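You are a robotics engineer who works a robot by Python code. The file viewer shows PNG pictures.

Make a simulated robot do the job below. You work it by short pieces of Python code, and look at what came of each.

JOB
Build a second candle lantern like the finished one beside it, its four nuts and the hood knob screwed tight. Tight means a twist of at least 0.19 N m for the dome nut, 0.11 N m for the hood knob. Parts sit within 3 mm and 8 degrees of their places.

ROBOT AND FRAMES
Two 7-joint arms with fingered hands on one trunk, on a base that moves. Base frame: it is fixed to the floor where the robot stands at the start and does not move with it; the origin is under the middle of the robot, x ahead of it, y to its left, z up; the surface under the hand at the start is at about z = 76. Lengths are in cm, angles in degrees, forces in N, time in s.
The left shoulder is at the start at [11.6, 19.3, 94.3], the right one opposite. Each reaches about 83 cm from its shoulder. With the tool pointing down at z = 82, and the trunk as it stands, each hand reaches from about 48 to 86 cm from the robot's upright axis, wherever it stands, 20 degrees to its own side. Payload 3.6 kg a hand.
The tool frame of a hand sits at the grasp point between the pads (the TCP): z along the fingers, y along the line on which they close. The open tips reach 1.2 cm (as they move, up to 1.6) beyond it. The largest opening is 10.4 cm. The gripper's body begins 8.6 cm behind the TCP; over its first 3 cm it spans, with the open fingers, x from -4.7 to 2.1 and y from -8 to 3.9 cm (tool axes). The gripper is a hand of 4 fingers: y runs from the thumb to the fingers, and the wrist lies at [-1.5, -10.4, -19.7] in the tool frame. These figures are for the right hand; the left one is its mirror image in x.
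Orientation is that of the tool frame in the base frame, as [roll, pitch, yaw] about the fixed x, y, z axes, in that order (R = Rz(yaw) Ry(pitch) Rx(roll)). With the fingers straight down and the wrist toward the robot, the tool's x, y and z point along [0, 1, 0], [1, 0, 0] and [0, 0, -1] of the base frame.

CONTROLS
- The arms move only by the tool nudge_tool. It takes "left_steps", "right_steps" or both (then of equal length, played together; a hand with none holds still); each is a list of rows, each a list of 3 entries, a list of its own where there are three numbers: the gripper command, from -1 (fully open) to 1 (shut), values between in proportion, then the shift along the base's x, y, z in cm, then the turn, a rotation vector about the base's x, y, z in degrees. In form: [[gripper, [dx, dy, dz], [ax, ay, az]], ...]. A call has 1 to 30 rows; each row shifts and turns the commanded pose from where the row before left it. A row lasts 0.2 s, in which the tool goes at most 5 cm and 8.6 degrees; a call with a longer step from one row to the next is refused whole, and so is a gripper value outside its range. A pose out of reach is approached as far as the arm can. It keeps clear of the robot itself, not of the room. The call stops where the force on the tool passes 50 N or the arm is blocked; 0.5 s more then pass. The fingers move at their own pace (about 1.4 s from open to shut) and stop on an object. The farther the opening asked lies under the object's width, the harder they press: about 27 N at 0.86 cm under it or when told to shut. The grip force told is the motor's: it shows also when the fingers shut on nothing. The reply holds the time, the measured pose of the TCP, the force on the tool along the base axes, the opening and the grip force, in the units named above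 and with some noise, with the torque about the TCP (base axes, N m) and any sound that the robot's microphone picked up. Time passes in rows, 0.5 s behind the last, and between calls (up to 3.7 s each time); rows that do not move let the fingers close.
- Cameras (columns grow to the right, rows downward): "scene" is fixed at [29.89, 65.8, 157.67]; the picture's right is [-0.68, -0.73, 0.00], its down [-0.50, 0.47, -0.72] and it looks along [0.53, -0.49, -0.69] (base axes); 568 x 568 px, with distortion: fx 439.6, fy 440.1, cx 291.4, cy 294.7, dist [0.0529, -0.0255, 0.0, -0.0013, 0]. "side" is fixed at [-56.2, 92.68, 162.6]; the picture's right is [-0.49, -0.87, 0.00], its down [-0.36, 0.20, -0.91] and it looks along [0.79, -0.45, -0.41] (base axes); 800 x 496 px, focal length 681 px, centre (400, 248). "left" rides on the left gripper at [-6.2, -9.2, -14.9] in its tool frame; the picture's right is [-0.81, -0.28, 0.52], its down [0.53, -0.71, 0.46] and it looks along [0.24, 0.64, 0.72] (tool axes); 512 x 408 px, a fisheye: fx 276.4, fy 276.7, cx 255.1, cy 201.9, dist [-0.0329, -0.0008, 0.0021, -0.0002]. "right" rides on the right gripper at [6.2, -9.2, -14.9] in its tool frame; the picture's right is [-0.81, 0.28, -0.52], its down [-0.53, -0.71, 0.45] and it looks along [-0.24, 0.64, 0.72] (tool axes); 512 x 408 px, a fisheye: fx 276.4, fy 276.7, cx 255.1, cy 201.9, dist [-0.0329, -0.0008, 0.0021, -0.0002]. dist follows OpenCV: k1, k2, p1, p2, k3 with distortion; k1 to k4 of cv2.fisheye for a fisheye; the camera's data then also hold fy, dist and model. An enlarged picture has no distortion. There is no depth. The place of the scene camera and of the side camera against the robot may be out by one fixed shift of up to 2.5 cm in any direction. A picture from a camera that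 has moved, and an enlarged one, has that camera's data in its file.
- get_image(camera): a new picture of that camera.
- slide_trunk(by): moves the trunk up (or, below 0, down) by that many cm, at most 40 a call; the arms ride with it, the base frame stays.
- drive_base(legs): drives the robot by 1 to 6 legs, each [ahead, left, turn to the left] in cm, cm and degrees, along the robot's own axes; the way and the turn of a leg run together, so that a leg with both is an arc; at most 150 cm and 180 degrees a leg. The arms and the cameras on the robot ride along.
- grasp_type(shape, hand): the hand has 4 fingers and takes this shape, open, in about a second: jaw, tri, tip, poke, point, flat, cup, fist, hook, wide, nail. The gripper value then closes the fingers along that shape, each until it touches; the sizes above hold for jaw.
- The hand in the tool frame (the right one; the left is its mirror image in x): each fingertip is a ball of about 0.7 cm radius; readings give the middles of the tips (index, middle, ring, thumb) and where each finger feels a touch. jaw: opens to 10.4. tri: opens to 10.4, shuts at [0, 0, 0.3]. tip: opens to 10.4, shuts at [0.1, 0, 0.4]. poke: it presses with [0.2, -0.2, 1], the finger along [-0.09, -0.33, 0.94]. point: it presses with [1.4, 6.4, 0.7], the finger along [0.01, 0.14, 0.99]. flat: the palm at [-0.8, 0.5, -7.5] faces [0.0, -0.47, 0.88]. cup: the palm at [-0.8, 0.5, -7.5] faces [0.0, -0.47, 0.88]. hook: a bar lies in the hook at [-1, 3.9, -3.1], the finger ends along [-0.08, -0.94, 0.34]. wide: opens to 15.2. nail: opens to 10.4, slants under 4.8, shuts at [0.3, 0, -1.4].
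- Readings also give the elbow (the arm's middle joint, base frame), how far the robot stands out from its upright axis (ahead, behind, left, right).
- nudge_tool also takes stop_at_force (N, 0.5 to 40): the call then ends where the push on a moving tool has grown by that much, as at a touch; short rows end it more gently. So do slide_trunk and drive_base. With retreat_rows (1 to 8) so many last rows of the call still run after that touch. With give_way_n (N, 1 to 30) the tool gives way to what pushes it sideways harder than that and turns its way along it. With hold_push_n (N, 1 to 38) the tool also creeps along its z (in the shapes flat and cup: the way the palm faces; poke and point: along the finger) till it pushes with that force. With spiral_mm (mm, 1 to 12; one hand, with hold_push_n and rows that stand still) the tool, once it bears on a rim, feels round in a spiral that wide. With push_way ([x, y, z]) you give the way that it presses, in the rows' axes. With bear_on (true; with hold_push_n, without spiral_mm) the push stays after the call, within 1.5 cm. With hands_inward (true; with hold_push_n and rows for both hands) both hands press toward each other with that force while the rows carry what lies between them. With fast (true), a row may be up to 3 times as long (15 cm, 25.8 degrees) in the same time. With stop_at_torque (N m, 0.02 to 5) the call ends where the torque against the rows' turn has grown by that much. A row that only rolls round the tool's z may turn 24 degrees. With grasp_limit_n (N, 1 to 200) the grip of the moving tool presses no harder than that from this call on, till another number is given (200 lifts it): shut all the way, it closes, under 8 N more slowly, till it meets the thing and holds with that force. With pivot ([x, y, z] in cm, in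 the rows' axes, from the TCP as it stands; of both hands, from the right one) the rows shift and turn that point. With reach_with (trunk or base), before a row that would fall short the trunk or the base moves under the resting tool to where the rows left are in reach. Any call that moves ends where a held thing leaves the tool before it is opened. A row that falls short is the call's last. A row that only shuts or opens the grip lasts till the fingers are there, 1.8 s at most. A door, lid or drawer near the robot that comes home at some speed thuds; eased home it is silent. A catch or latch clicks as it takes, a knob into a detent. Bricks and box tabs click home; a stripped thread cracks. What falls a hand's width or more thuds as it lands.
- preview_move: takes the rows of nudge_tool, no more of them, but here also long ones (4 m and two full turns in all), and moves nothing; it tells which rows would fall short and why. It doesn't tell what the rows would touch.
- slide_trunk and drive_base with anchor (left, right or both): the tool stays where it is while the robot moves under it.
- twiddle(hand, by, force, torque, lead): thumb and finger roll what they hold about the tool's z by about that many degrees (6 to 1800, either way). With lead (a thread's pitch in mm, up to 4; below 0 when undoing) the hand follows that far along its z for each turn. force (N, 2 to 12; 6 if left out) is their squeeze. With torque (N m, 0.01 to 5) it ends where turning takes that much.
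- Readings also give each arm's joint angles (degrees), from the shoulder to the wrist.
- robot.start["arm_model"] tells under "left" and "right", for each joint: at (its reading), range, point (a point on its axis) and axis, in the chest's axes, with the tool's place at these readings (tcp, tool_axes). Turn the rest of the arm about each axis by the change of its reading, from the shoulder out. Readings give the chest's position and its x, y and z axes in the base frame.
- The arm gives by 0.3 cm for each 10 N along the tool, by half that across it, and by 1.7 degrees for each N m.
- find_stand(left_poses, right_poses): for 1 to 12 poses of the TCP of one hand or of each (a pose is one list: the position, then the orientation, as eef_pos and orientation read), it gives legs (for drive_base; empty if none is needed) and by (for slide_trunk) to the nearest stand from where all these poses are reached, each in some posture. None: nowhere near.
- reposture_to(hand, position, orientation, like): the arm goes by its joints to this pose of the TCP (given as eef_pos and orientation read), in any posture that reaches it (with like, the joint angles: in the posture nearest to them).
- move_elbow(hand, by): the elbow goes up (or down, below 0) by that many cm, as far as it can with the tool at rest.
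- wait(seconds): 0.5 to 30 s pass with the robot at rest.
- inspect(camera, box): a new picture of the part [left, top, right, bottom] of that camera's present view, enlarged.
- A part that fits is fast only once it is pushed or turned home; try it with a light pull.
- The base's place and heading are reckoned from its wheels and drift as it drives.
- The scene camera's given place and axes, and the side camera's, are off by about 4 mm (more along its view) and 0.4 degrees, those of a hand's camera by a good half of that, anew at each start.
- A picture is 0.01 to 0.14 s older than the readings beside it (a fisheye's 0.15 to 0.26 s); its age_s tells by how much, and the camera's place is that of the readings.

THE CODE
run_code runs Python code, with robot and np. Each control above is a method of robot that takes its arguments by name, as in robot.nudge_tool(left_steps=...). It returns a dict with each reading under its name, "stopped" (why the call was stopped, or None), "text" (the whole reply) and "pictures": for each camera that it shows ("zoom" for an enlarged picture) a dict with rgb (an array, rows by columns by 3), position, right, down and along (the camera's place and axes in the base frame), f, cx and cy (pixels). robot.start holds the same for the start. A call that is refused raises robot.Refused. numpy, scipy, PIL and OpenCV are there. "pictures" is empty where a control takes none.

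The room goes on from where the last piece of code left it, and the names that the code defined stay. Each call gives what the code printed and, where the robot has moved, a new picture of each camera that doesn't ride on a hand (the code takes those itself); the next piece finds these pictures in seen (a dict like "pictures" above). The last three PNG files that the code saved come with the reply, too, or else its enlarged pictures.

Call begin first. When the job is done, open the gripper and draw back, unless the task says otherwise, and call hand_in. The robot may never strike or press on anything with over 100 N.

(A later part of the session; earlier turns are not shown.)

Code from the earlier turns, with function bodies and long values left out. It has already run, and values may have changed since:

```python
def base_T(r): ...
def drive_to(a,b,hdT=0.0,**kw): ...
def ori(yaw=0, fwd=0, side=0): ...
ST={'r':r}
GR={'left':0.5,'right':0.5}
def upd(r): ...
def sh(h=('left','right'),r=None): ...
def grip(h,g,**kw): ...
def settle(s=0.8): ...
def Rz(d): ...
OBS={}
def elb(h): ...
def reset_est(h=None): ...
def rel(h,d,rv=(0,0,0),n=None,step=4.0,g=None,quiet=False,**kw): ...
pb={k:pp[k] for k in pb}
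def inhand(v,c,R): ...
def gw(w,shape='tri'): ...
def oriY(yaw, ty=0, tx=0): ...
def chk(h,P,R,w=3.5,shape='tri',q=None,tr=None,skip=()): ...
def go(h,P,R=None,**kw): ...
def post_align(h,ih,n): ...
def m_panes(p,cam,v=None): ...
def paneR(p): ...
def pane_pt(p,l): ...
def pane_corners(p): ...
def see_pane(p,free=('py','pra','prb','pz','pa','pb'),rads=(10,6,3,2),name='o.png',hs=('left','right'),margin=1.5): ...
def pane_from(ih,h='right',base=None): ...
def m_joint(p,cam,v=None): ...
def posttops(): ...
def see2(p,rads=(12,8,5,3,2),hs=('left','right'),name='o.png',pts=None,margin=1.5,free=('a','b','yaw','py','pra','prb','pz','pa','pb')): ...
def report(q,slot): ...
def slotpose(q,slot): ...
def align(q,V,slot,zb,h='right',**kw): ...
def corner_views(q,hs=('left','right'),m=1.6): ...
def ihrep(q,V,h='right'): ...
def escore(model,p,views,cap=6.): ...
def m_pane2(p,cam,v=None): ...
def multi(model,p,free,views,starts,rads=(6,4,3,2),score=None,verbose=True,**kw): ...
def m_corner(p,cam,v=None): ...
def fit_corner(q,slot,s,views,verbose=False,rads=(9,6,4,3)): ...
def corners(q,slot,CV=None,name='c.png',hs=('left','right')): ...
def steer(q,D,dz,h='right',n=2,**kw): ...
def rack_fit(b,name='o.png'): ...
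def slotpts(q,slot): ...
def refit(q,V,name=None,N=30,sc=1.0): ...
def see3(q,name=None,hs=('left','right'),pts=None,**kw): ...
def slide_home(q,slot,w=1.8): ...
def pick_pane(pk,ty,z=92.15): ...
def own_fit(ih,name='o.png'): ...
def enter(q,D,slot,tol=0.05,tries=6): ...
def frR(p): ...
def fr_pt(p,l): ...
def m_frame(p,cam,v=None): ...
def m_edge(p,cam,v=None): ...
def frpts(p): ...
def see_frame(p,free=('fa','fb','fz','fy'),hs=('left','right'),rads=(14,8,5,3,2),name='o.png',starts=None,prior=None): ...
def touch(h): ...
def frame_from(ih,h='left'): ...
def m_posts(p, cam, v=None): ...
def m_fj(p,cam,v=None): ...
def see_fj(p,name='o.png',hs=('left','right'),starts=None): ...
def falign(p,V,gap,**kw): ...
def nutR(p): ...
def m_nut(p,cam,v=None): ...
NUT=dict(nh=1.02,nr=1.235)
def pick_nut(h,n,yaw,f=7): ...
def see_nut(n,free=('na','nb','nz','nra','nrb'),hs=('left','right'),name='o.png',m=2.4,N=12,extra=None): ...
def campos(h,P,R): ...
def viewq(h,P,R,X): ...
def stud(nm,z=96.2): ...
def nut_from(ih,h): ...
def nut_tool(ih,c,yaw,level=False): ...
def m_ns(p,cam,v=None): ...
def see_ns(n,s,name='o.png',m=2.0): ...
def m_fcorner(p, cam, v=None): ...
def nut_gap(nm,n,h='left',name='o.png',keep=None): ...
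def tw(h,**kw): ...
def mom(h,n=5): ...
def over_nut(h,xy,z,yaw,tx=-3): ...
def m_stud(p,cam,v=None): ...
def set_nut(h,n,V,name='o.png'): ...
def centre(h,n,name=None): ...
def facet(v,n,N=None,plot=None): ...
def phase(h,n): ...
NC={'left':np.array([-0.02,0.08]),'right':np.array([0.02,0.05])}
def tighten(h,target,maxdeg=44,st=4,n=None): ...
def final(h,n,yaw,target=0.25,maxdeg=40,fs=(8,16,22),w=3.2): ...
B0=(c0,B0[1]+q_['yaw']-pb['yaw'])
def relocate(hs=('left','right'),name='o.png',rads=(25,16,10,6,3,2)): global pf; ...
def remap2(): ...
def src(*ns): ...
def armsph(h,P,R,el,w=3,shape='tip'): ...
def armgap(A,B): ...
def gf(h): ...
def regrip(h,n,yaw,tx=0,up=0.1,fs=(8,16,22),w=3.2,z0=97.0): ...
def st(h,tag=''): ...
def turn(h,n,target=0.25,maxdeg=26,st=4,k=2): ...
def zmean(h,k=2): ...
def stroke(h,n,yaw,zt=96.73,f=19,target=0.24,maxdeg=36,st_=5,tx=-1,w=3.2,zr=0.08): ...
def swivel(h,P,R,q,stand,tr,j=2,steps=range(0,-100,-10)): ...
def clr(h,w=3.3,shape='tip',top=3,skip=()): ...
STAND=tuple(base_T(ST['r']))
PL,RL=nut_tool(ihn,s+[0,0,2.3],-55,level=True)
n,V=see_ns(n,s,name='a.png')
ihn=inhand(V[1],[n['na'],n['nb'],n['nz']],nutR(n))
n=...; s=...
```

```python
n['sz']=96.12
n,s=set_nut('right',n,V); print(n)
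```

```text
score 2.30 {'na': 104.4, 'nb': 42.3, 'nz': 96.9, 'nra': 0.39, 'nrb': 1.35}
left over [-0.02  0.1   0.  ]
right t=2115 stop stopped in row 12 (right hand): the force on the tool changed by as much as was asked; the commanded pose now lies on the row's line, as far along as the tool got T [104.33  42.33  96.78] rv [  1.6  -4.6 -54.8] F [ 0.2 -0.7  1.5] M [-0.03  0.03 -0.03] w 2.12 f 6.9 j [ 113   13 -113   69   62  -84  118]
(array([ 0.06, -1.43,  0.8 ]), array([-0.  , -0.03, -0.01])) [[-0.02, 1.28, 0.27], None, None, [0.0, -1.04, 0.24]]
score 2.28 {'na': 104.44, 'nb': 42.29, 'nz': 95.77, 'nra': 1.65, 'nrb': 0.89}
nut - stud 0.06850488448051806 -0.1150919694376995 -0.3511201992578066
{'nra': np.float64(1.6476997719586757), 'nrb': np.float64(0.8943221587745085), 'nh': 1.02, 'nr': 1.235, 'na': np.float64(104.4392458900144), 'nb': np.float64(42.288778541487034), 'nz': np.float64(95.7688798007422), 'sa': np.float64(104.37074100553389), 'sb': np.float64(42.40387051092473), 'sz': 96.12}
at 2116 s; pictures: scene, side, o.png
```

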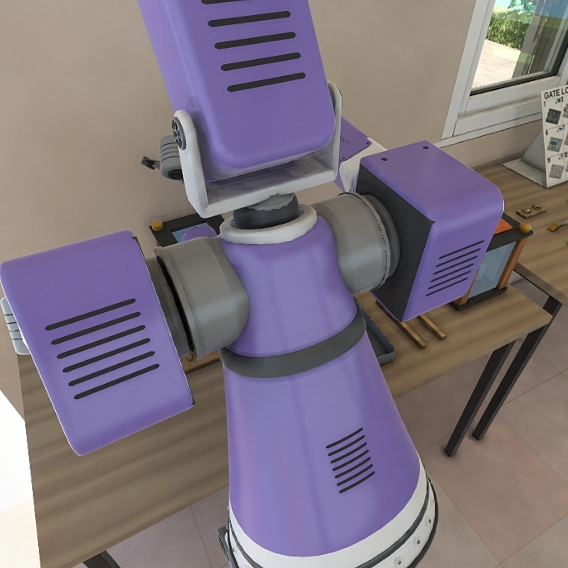

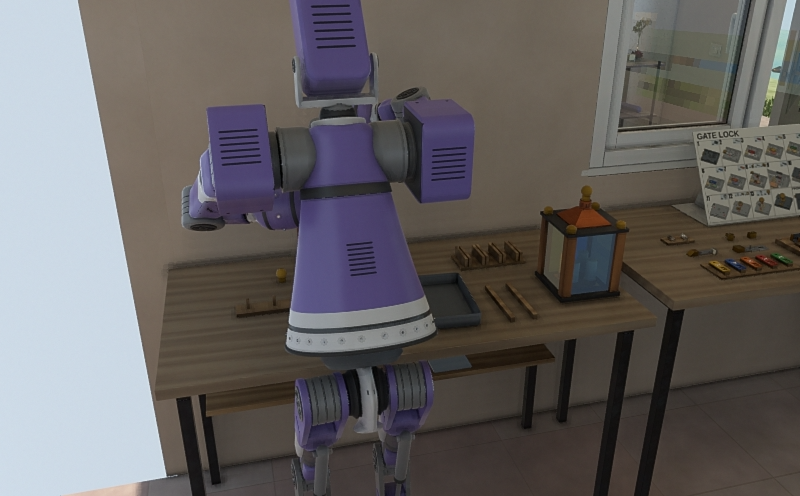

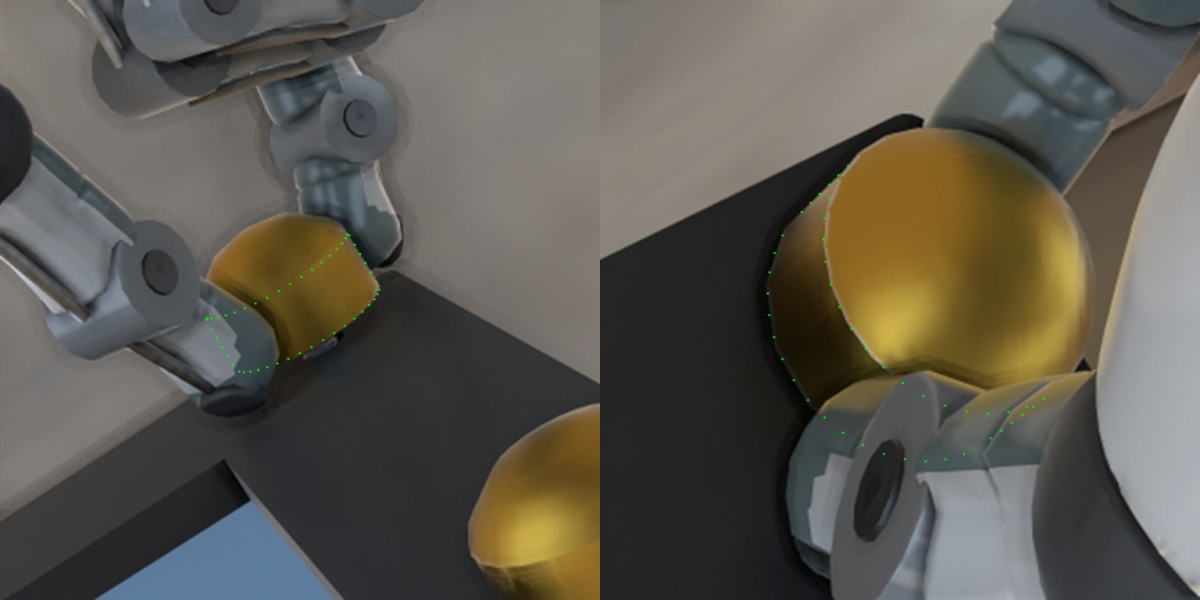

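```python
h='right'; grip(h,gw(3.0)); settle(0.5)
n,V=see_nut(n,name=None,m=2.2); print(n)
P,R=over_nut(h,[n['na'],n['nb']],96.9,-55,0); go(h,P,R,step=0.3,astep=2); settle(0.6)
m0,_=nut_gap('BR',n,h='left',name='a.png'); print(m0)
n,d=centre(h,m0); print(NC)
if np.linalg.norm(d)>0.06: rel(h,d*0.8,n=2,quiet=True)
r=tw('right',by=360,force=6,torque=0.1,lead=1.0)
m1,_=nut_gap('BR',dict(m0,nz=m0['nz']-0.05),h='left',name='b.png'); print(m1)
```

```text
score 2.37 {'na': 104.44, 'nb': 42.31, 'nz': 95.8, 'nra': 1.78, 'nrb': 0.61}
{'nra': np.float64(1.7797899969363058), 'nrb': np.float64(0.6117369172099579), 'nh': 1.02, 'nr': 1.235, 'na': np.float64(104.43889124390427), 'nb': np.float64(42.31250461235931), 'nz': np.float64(95.79943703698193), 'sa': np.float64(104.37074100553389), 'sb': np.float64(42.40387051092473), 'sz': 96.12}
{'nra': 0, 'nrb': 0, 'nh': 1.02, 'nr': 1.235, 'na': np.float64(104.43392034310435), 'nb': np.float64(42.2561292124678), 'nz': np.float64(95.78076213262271), 'sa': np.float64(104.37074100553389), 'sb': np.float64(42.40387051092473), 'sz': 96.12}
score 2.26 {'na': 104.43, 'nb': 42.24, 'nz': 95.82}
nut in tool [0.1  0.08 0.29] shift [0.09 0.02 0.  ]
{'left': array([-0.02,  0.08]), 'right': array([0.02, 0.05])}
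fingers rolled: 359.0 | strokes: 9
right t=2141 stop None T [104.5   42.26  96.72] rv [ -0.1   0.  -55.3] F [ 0.6 -0.4 -0.8] M [ 0.    0.   -0.01] w 2.43 f 0.0 j [ 112   11 -111   63   66  -84  112]
{'nra': 0, 'nrb': 0, 'nh': 1.02, 'nr': 1.235, 'na': np.float64(104.43258542777728), 'nb': np.float64(42.24904736219697), 'nz': np.float64(95.68157465362705), 'sa': np.float64(104.37074100553389), 'sb': np.float64(42.40387051092473), 'sz': 96.12}
at 2141 s; pictures: scene, side, a.png, b.png
```

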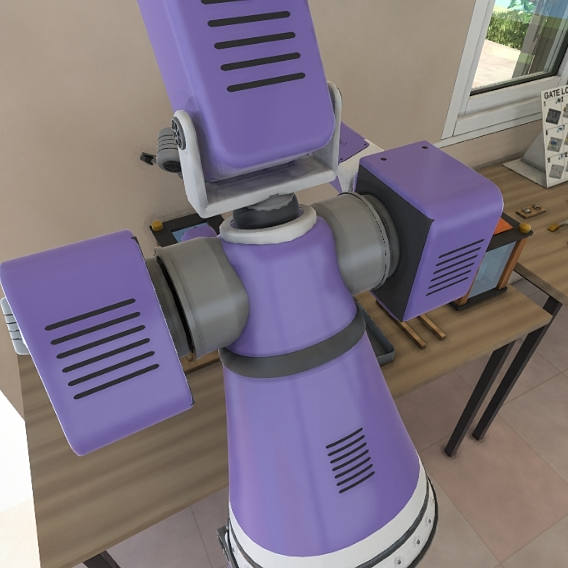

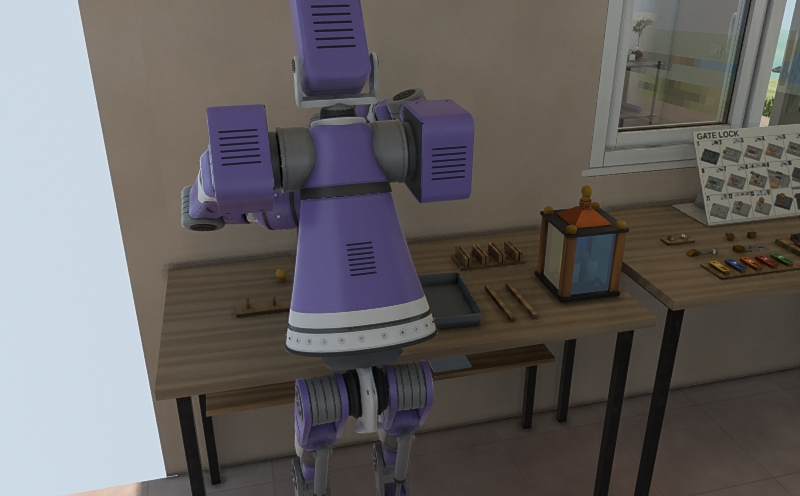

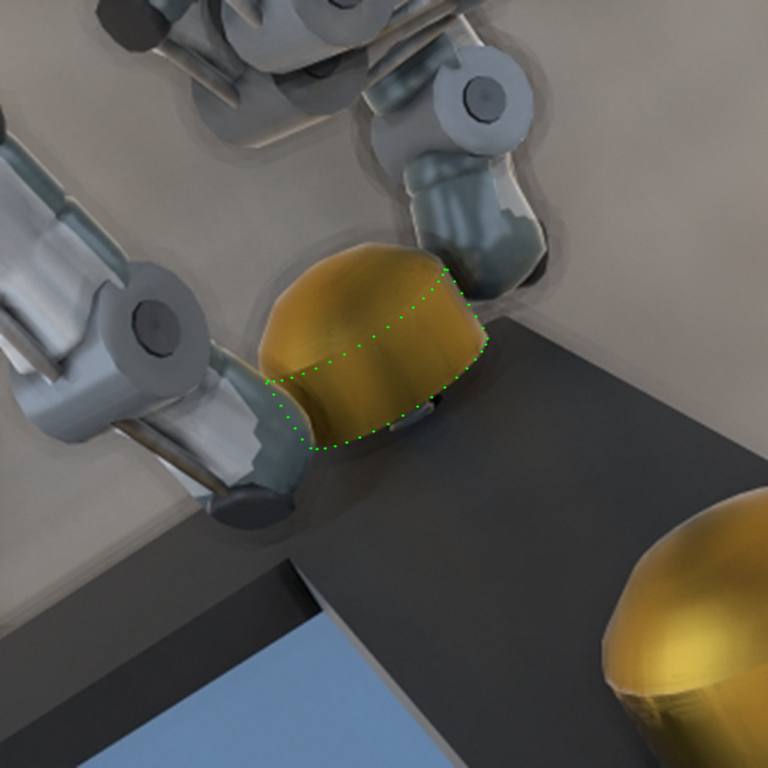

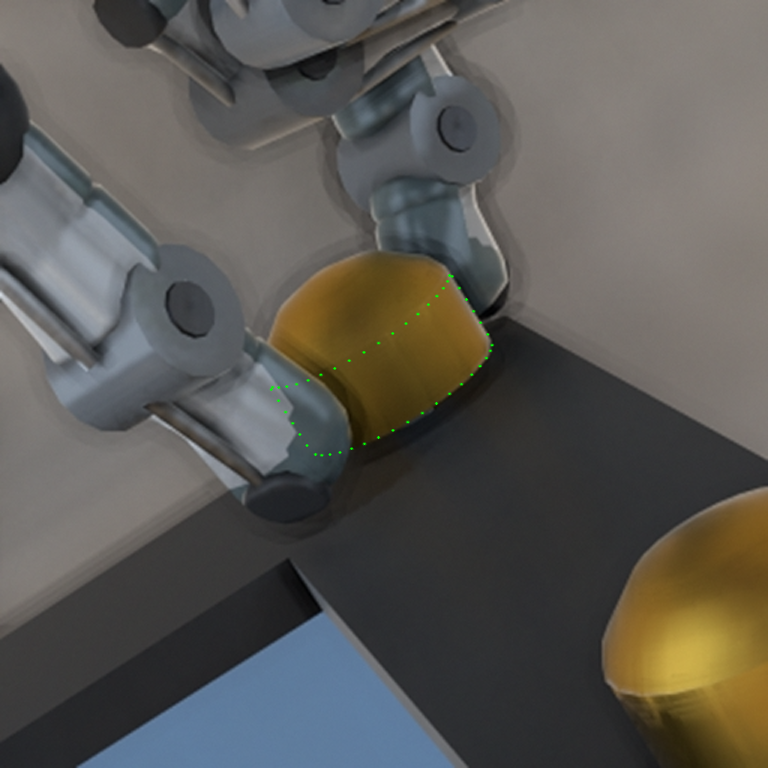

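```python
grip(h,gw(3.0)); n=dict(m1)
P,R=over_nut(h,[n['na']-0.05,n['nb']],96.85,-36,-1); print(chk(h,P,R,3.0,'tip',skip=('rodBR','top'))); go(h,P,R,step=0.3,astep=4,stop_at_force=3); settle(0.6)
n,d=centre(h,n)
if np.linalg.norm(d)>0.06: rel(h,d*0.8,n=2,quiet=True)
print(zmean(h))
r=tw('right',by=1200,force=6,torque=0.1,lead=0.9)
m1,_=nut_gap('BR',dict(m1,nz=95.4),h='left',name='b.png'); print(m1)
```

```text
(0.0, [114, 19, -113, 75, 60, -74, 102], [(1.0, 'wall', 26), (8.9, 'rodFR', 22), (10.0, 'rodBL', 22)])
score 2.45 {'na': 104.46, 'nb': 42.27, 'nz': 95.72}
nut in tool [0.19 0.14 0.32] shift [0.17 0.08 0.  ]
(array([104.55,  42.29,  96.88]), array([ 0.21, -0.82,  0.2 ]), array([ 0.  , -0.01,  0.02]))
fingers rolled: 1200.0 | strokes: 27
right t=2215 stop None T [105.2   42.76  96.6 ] rv [  0.1  -1.1 -61.9] F [ 1.3 -0.6 -1.1] M [-0.01 -0.01  0.02] w 2.0 f 0.1 j [103   9 -93  56  50 -95 110]
{'nra': 0, 'nrb': 0, 'nh': 1.02, 'nr': 1.235, 'na': np.float64(104.43395605783954), 'nb': np.float64(42.25885903365494), 'nz': np.float64(95.46324559104377), 'sa': np.float64(104.37074100553389), 'sb': np.float64(42.40387051092473), 'sz': 96.12}
at 2215 s; pictures: scene, side, b.png
```

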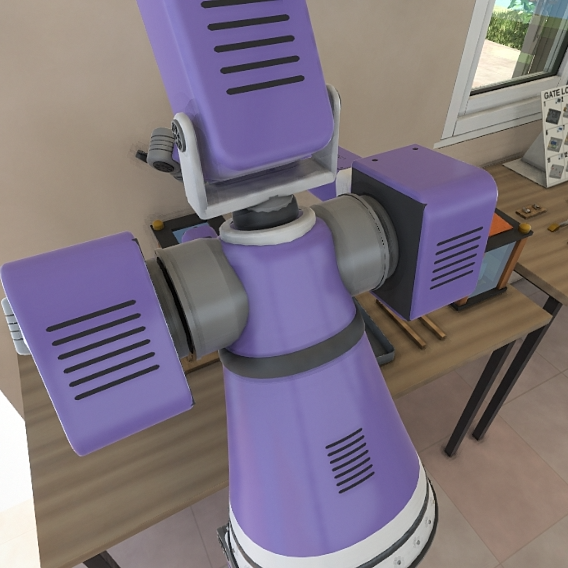

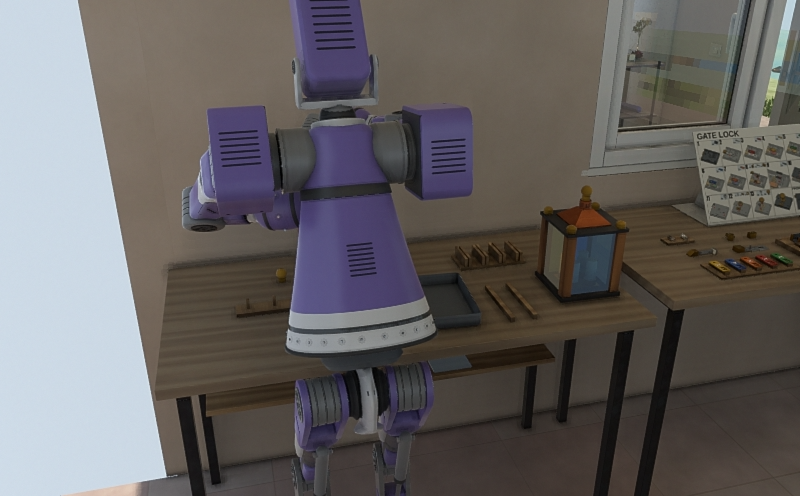

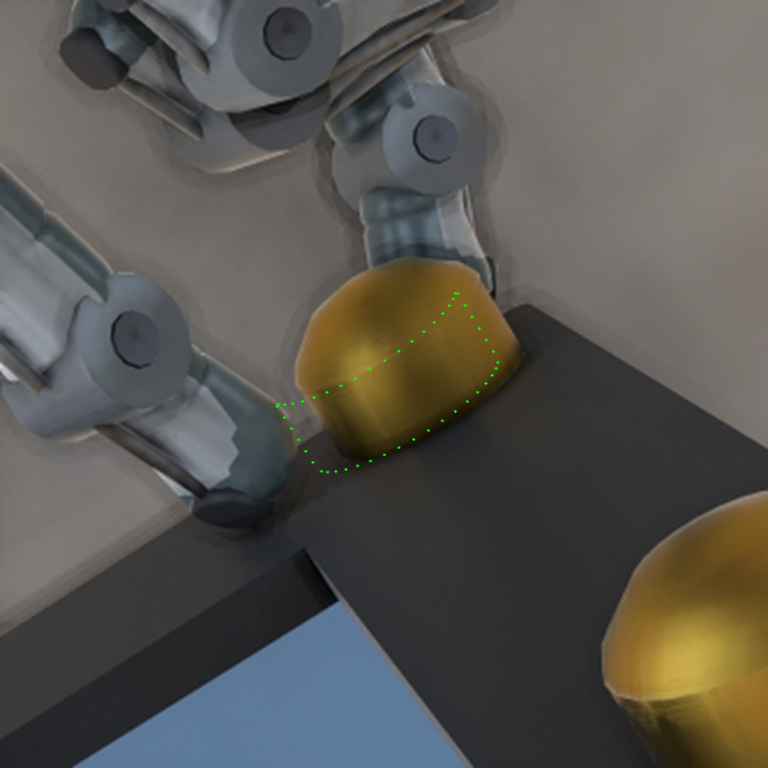

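```python
print(r['text'][-400:]); print(touch(h),ST['r']['right_fingertips'])
rel(h,[-0.3,-0.2,0],n=1,quiet=True,stop_at_force=3); grip(h,gw(3.2)); rel(h,[-0.3,0,3],n=4,stop_at_force=4); go(h,[98.5,41,102],ori(-50),step=2); settle(0.6)
V=relocate(); print(pb,stud('BR'))
```

```text
, -, -]
right_joint angles: [102.8, 8.7, -92.6, 56.2, 49.9, -95.2, 109.9]
right_elbow: [82.83, 11.96, 120.14]
trunk travel left (down, up): [-47.1, 6.6]
robot x, y, heading: [53.77, 42.17, -15.3]
stands out: [67.6, 26.0, 33.7, 27.9]
chest position: [56.59, 41.15, 125.07]
chest axes: [[0.9039, -0.2475, -0.3488], [0.2642, 0.9645, 0.0001], [0.3364, -0.0922, 0.9372]]
fingers rolled: 1200.0
strokes: 27
[[-0.27, 1.37, 0.24], None, None, None] [[-0.04, 1.83, 0.41], [-0.85, -0.34, -4.66], [-2.5, -0.73, -5.54], [-0.02, -1.93, 0.45]]
right t=2218 stop None T [104.59  42.71  99.82] rv [ -0.   -1.1 -61.9] F [-0.2  0.   0.3] M [-0.02  0.    0.  ] w 3.42 f 0.0 j [105  10 -91  60  51 -99 110]
a=97.804(0.06) b=48.805(0.06) yaw=-0.719(0.12) fa=97.761(0.05) fb=48.821(0.05) fz=95.321(0.04) fy=-0.986(0.14) | n,med [(387, 0.52), (298, 0.56)]
{'a': np.float64(97.80389649025489), 'b': np.float64(48.80499392594235), 'yaw': np.float64(-0.7189641703100165), 'zb': 77.22, 'hb': np.float64(8.541082220693674), 's': np.float64(6.799086794242293), 'hr': np.float64(0.39751885271137166), 'zt': np.float64(96.14247466255418), 'rs': np.float64(0.3031678920318812)} [104.52  41.92  96.2 ]
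at 2220 s; pictures: scene, side, o.png
```

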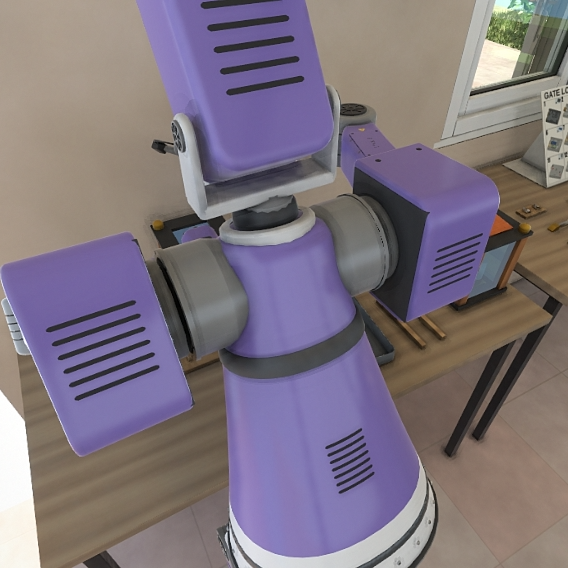

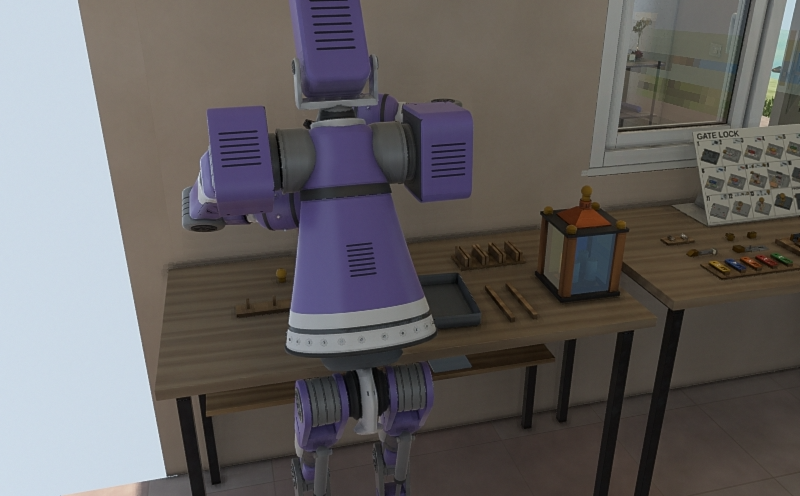

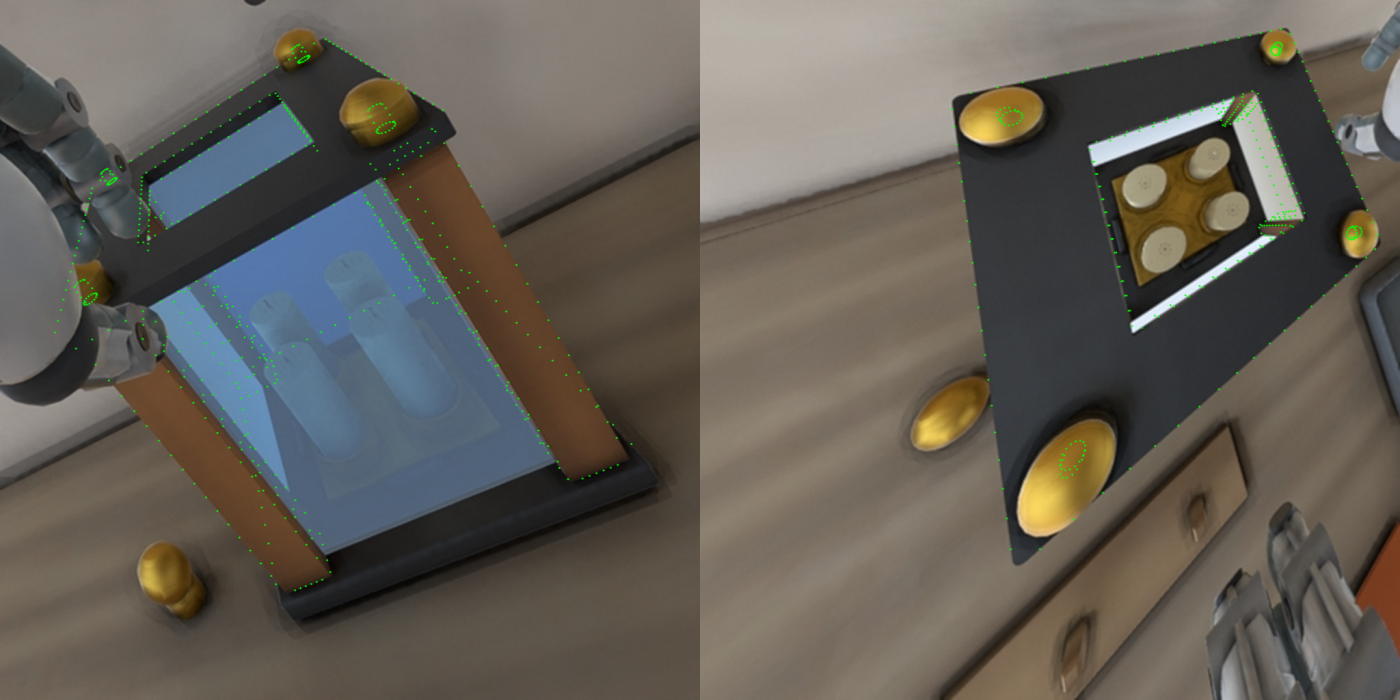

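```python
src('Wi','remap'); print(B0)
old=np.array([97.601,49.237,0]); oy=0.771
newxy=np.array([pb['a'],pb['b'],0]); b0=np.array(B0[0],float)+Rz(-(oy-B0[1]))@(newxy-old); B0=(b0,B0[1]+pb['yaw']-oy); remap2(); print(B0,OBS['wall'][0],OBS['model'][0])
upd(robot.grasp_type(shape='tri',hand='right')); GR['right']=-1; reset_est('right'); grip('right',gw(3.2))
s=stud('BR'); n=dict(NUT,na=s[0]-0.05,nb=s[1]-0.05,nz=95.35,nra=0,nrb=0)
P,R=over_nut(h,[n['na'],n['nb']],99.0,-50,-1); go(h,P,R,step=1.5); settle(0.6)
n,V=see_nut(n,name='o.png',m=2.4); print(n)
for y in(-34,-38,-42,-60,-66): print(y,chk(h,[n['na'],n['nb'],96.8],oriY(y,0,-1),3.0,'tri',skip=('rodBR','top')))
```

```text
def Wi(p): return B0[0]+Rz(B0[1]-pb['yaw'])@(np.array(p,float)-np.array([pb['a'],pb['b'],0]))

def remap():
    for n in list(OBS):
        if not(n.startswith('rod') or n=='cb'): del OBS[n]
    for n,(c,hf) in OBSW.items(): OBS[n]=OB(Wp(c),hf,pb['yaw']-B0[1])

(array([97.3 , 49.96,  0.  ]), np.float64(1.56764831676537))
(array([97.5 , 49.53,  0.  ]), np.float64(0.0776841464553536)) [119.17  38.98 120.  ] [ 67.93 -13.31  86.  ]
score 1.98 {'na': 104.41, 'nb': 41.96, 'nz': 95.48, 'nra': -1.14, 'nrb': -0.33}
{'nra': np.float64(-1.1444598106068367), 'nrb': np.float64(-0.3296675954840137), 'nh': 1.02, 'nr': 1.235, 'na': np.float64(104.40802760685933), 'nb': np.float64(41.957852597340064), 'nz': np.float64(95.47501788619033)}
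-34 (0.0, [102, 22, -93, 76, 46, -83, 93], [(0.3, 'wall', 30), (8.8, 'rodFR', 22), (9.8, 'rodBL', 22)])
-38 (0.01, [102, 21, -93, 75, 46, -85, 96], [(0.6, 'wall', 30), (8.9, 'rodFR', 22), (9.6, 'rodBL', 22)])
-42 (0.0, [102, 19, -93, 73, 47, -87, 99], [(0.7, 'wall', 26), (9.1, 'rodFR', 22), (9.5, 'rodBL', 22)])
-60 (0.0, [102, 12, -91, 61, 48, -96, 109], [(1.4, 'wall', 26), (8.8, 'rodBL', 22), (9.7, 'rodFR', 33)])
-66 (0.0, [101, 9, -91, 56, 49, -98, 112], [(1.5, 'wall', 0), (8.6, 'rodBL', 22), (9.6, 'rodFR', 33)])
at 2225 s; pictures: scene, side, o.png
```

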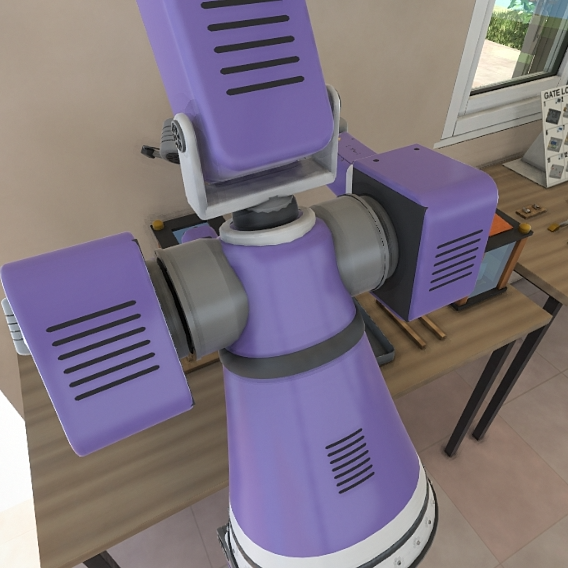

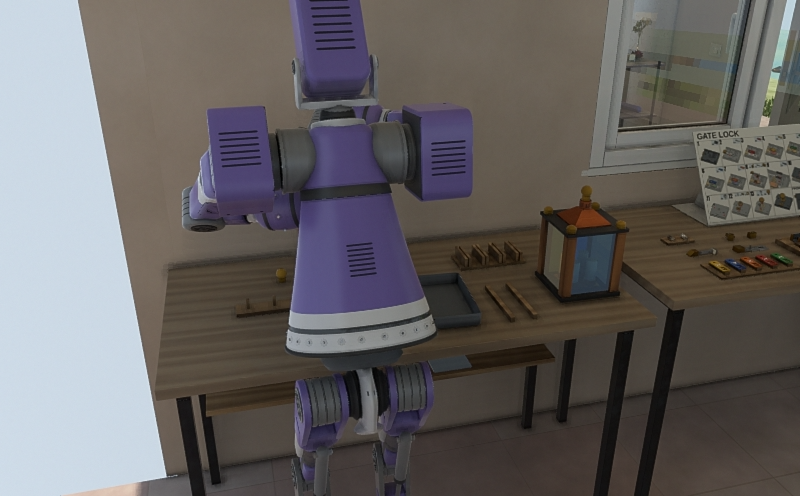

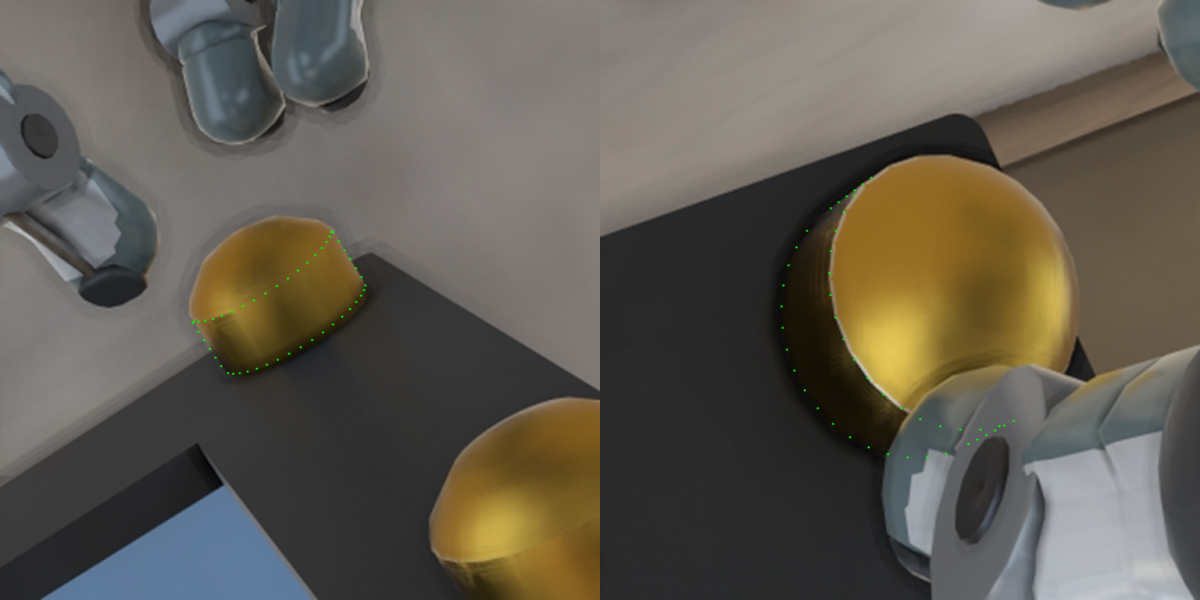

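```python
n=dict(n,nra=0,nrb=0)
P,R=over_nut(h,[n['na'],n['nb']],97.2,-45,-1); go(h,P,R,step=0.6,astep=4,stop_at_force=3); settle(0.6)
n,d=centre(h,n); rel(h,d*0.7,n=2,quiet=True)
r=rel(h,[0,0,-0.9],n=18,stop_at_force=1.5,quiet=True); p,F,M=zmean(h,3); print('touch down',r['stopped'] is not None,p,F,touch(h))
zt=p[2]+0.09+0.03*max(0,F[2]); print(zt)
n,t=stroke(h,n,-38,zt=zt,f=20,target=0.245,maxdeg=28,w=3.1)
```

```text
score 2.09 {'na': 104.41, 'nb': 42.01, 'nz': 95.44}
nut in tool [ 0.01 -0.02  0.95] shift [-0.05  0.04  0.  ]
touch down False [104.2   42.05  96.55] [-1.04  0.15  8.1 ] None
96.883
phase before 5.0(0.005,166)
score 1.96 {'na': 104.37, 'nb': 41.96, 'nz': 95.52}
nut in tool [ 0.08 -0.06  0.71] shift [-0.04  0.12  0.  ]
grip g 5.5 w 1.69 [-0.6  0.1  5.4] [ 0.02 -0.01  0.02] [[0.61, 0.97, 0.61], [-0.57, 0.99, 0.92], None, [0.07, -1.06, 0.62]] [104.34  41.99  97.32] [[0.8, 1.43, 0.24], [-0.91, 1.31, 0.42], [0.04, -1.42, 0.17]]
5 deg  Mz 0.045 (-0.01) F [-0.5 -0.3  5. ] g 4.6 dp [ 0.06 -0.02  0.52] [[0.63, 1.02, 0.66], [-0.61, 1.05, 0.98], [-0.16, -0.97, 0.72]] th [-0.12, -1.44, 0.34] ph 2.5(0.006,98)  []
10 deg  Mz 0.040 (0.04) F [-1.4 -0.9  6.3] g 5.3 dp [ 0.04 -0.06  0.55] [[0.7, 1.05, 0.74], [-0.53, 1.02, 0.97], [0.08, -1.15, 0.72]] th [-0.12, -1.44, 0.34] ph 5.5(0.007,99)  []
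15 deg  Mz 0.040 (0.08) F [-1.9 -0.6  7.4] g 4.5 dp [ 0.06 -0.06  0.54] [[0.64, 0.92, 0.64], [-0.45, 0.91, 0.98], [-0.03, -1.09, 0.59]] th [-0.07, -1.55, 0.3] ph 5.2(0.006,98)  []
released, phase 5.5(0.006,156)
at 2251 s; pictures: scene, side, 3401_zoom.png, 3406_zoom.png, 3410_zoom.png
```

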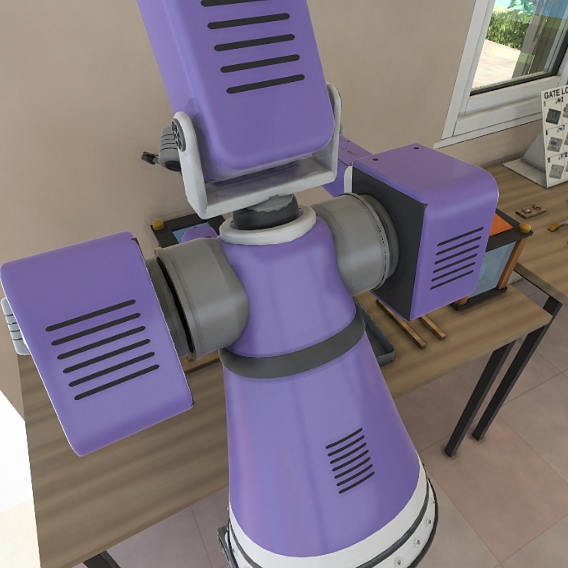

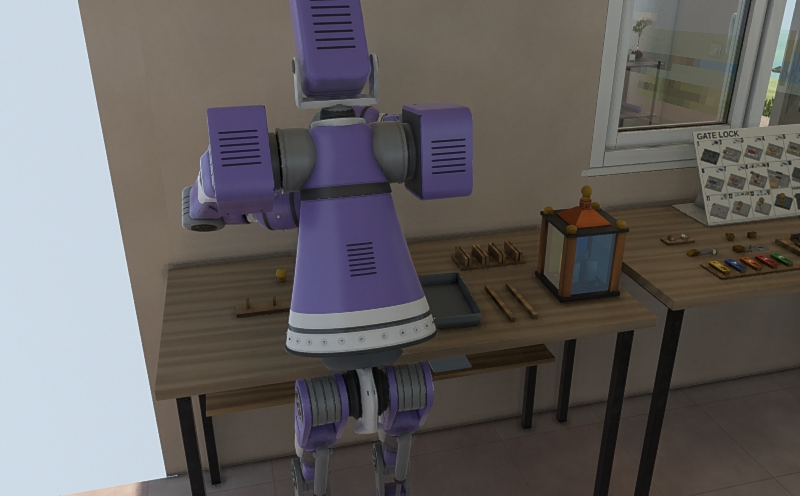

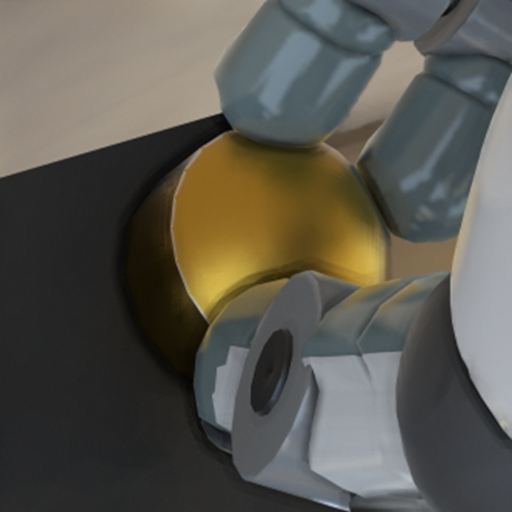

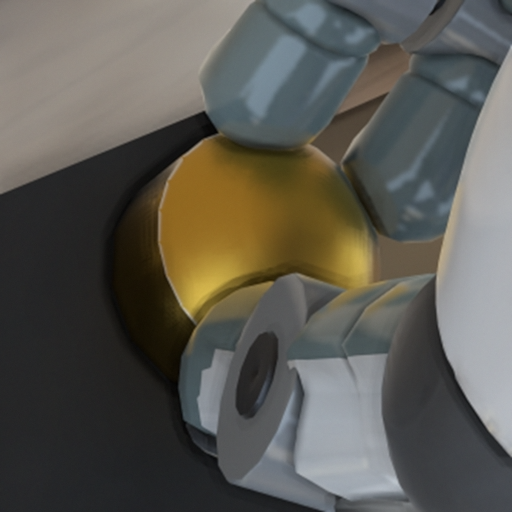

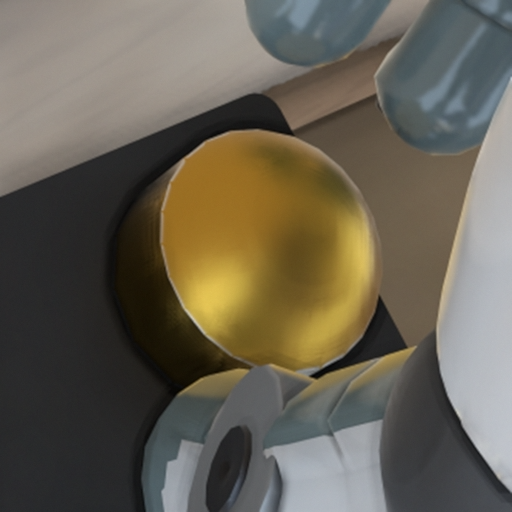

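```python
n,t=stroke(h,n,-38,zt=96.67,f=20,target=0.245,maxdeg=28,w=3.1)
```

```text
phase before 5.2(0.004,154)
score 2.04 {'na': 104.37, 'nb': 41.99, 'nz': 95.49}
nut in tool [0.07 0.01 0.33] shift [-0.    0.06  0.  ]
grip g 20.5 w 0.0 [ -7.7 -12.2  11. ] [-0.06  0.14 -0.15] [[1.19, 0.82, 0.45], None, None, None] [104.18  41.26  96.66] [[1.19, 1.0, 0.48], [-0.79, 0.03, 0.04], [-0.46, -0.54, 0.09]]
bad grip
at 2263 s; pictures: scene, side, 3418_zoom.png, 3420_zoom.png, 3422_zoom.png
```

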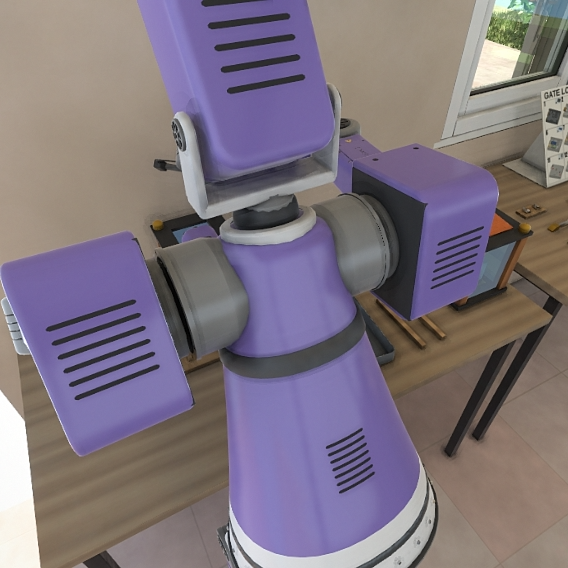

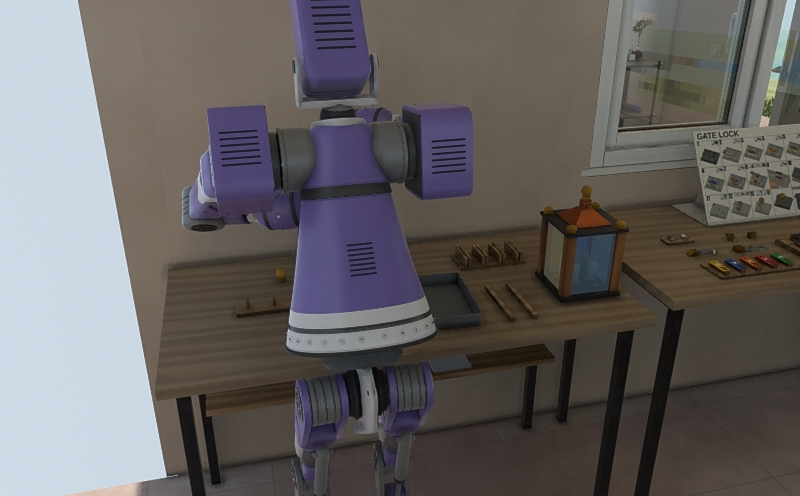

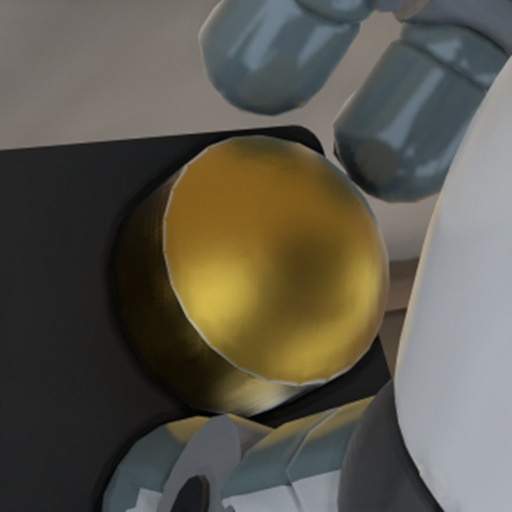

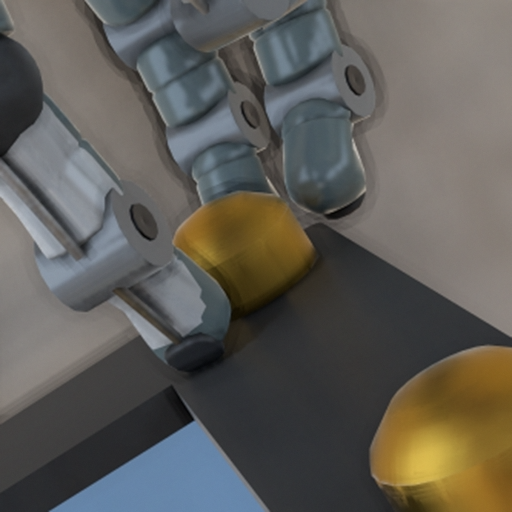

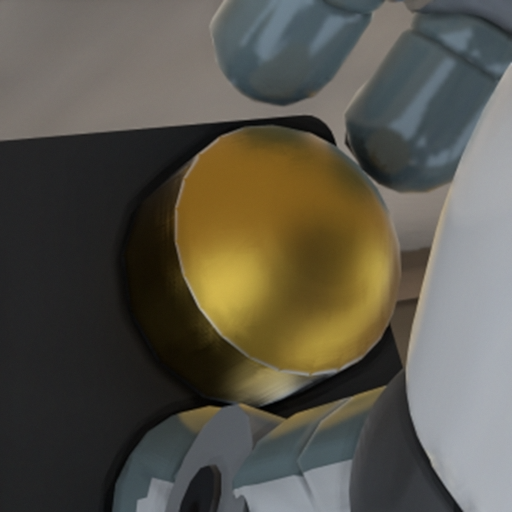

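```python
print(zmean(h)); rel(h,[0,0,2.5],n=4,stop_at_force=4); settle(0.6); reset_est(h)
go(h,[99.5,41,102],ori(-50),step=2); settle(0.6)
def reloc_moved(**kw):
    global B0
    old=np.array([pb['a'],pb['b'],0]); oy=pb['yaw']; V=relocate(**kw)
    newxy=np.array([pb['a'],pb['b'],0]); B0=(np.array(B0[0],float)+Rz(-(oy-B0[1]))@(newxy-old),B0[1]+pb['yaw']-oy); remap2(); print('moved',newxy-old,pb['yaw']-oy); return V
V=reloc_moved(); print(stud('BR'))
```

```text
(array([104.21,  40.89,  96.8 ]), array([-0.29, -0.69,  0.4 ]), array([-0.01, -0.  ,  0.  ]))
right t=2266 stop None T [104.17  42.07  98.83] rv [ -0.4  -0.6 -38.5] F [1.3 0.6 0. ] M [ 0.01 -0.01  0.  ] w 3.23 f 0.2 j [104  21 -91  76  48 -88  95]
a=97.794(0.06) b=48.781(0.06) yaw=-0.479(0.12) fa=97.770(0.05) fb=48.805(0.05) fz=95.342(0.03) fy=-0.599(0.14) | n,med [(363, 0.43), (297, 0.53)]
moved [-0.01 -0.02  0.  ] 0.239998301105457
[104.54  41.92  96.2 ]
at 2268 s; pictures: scene, side, o.png
```

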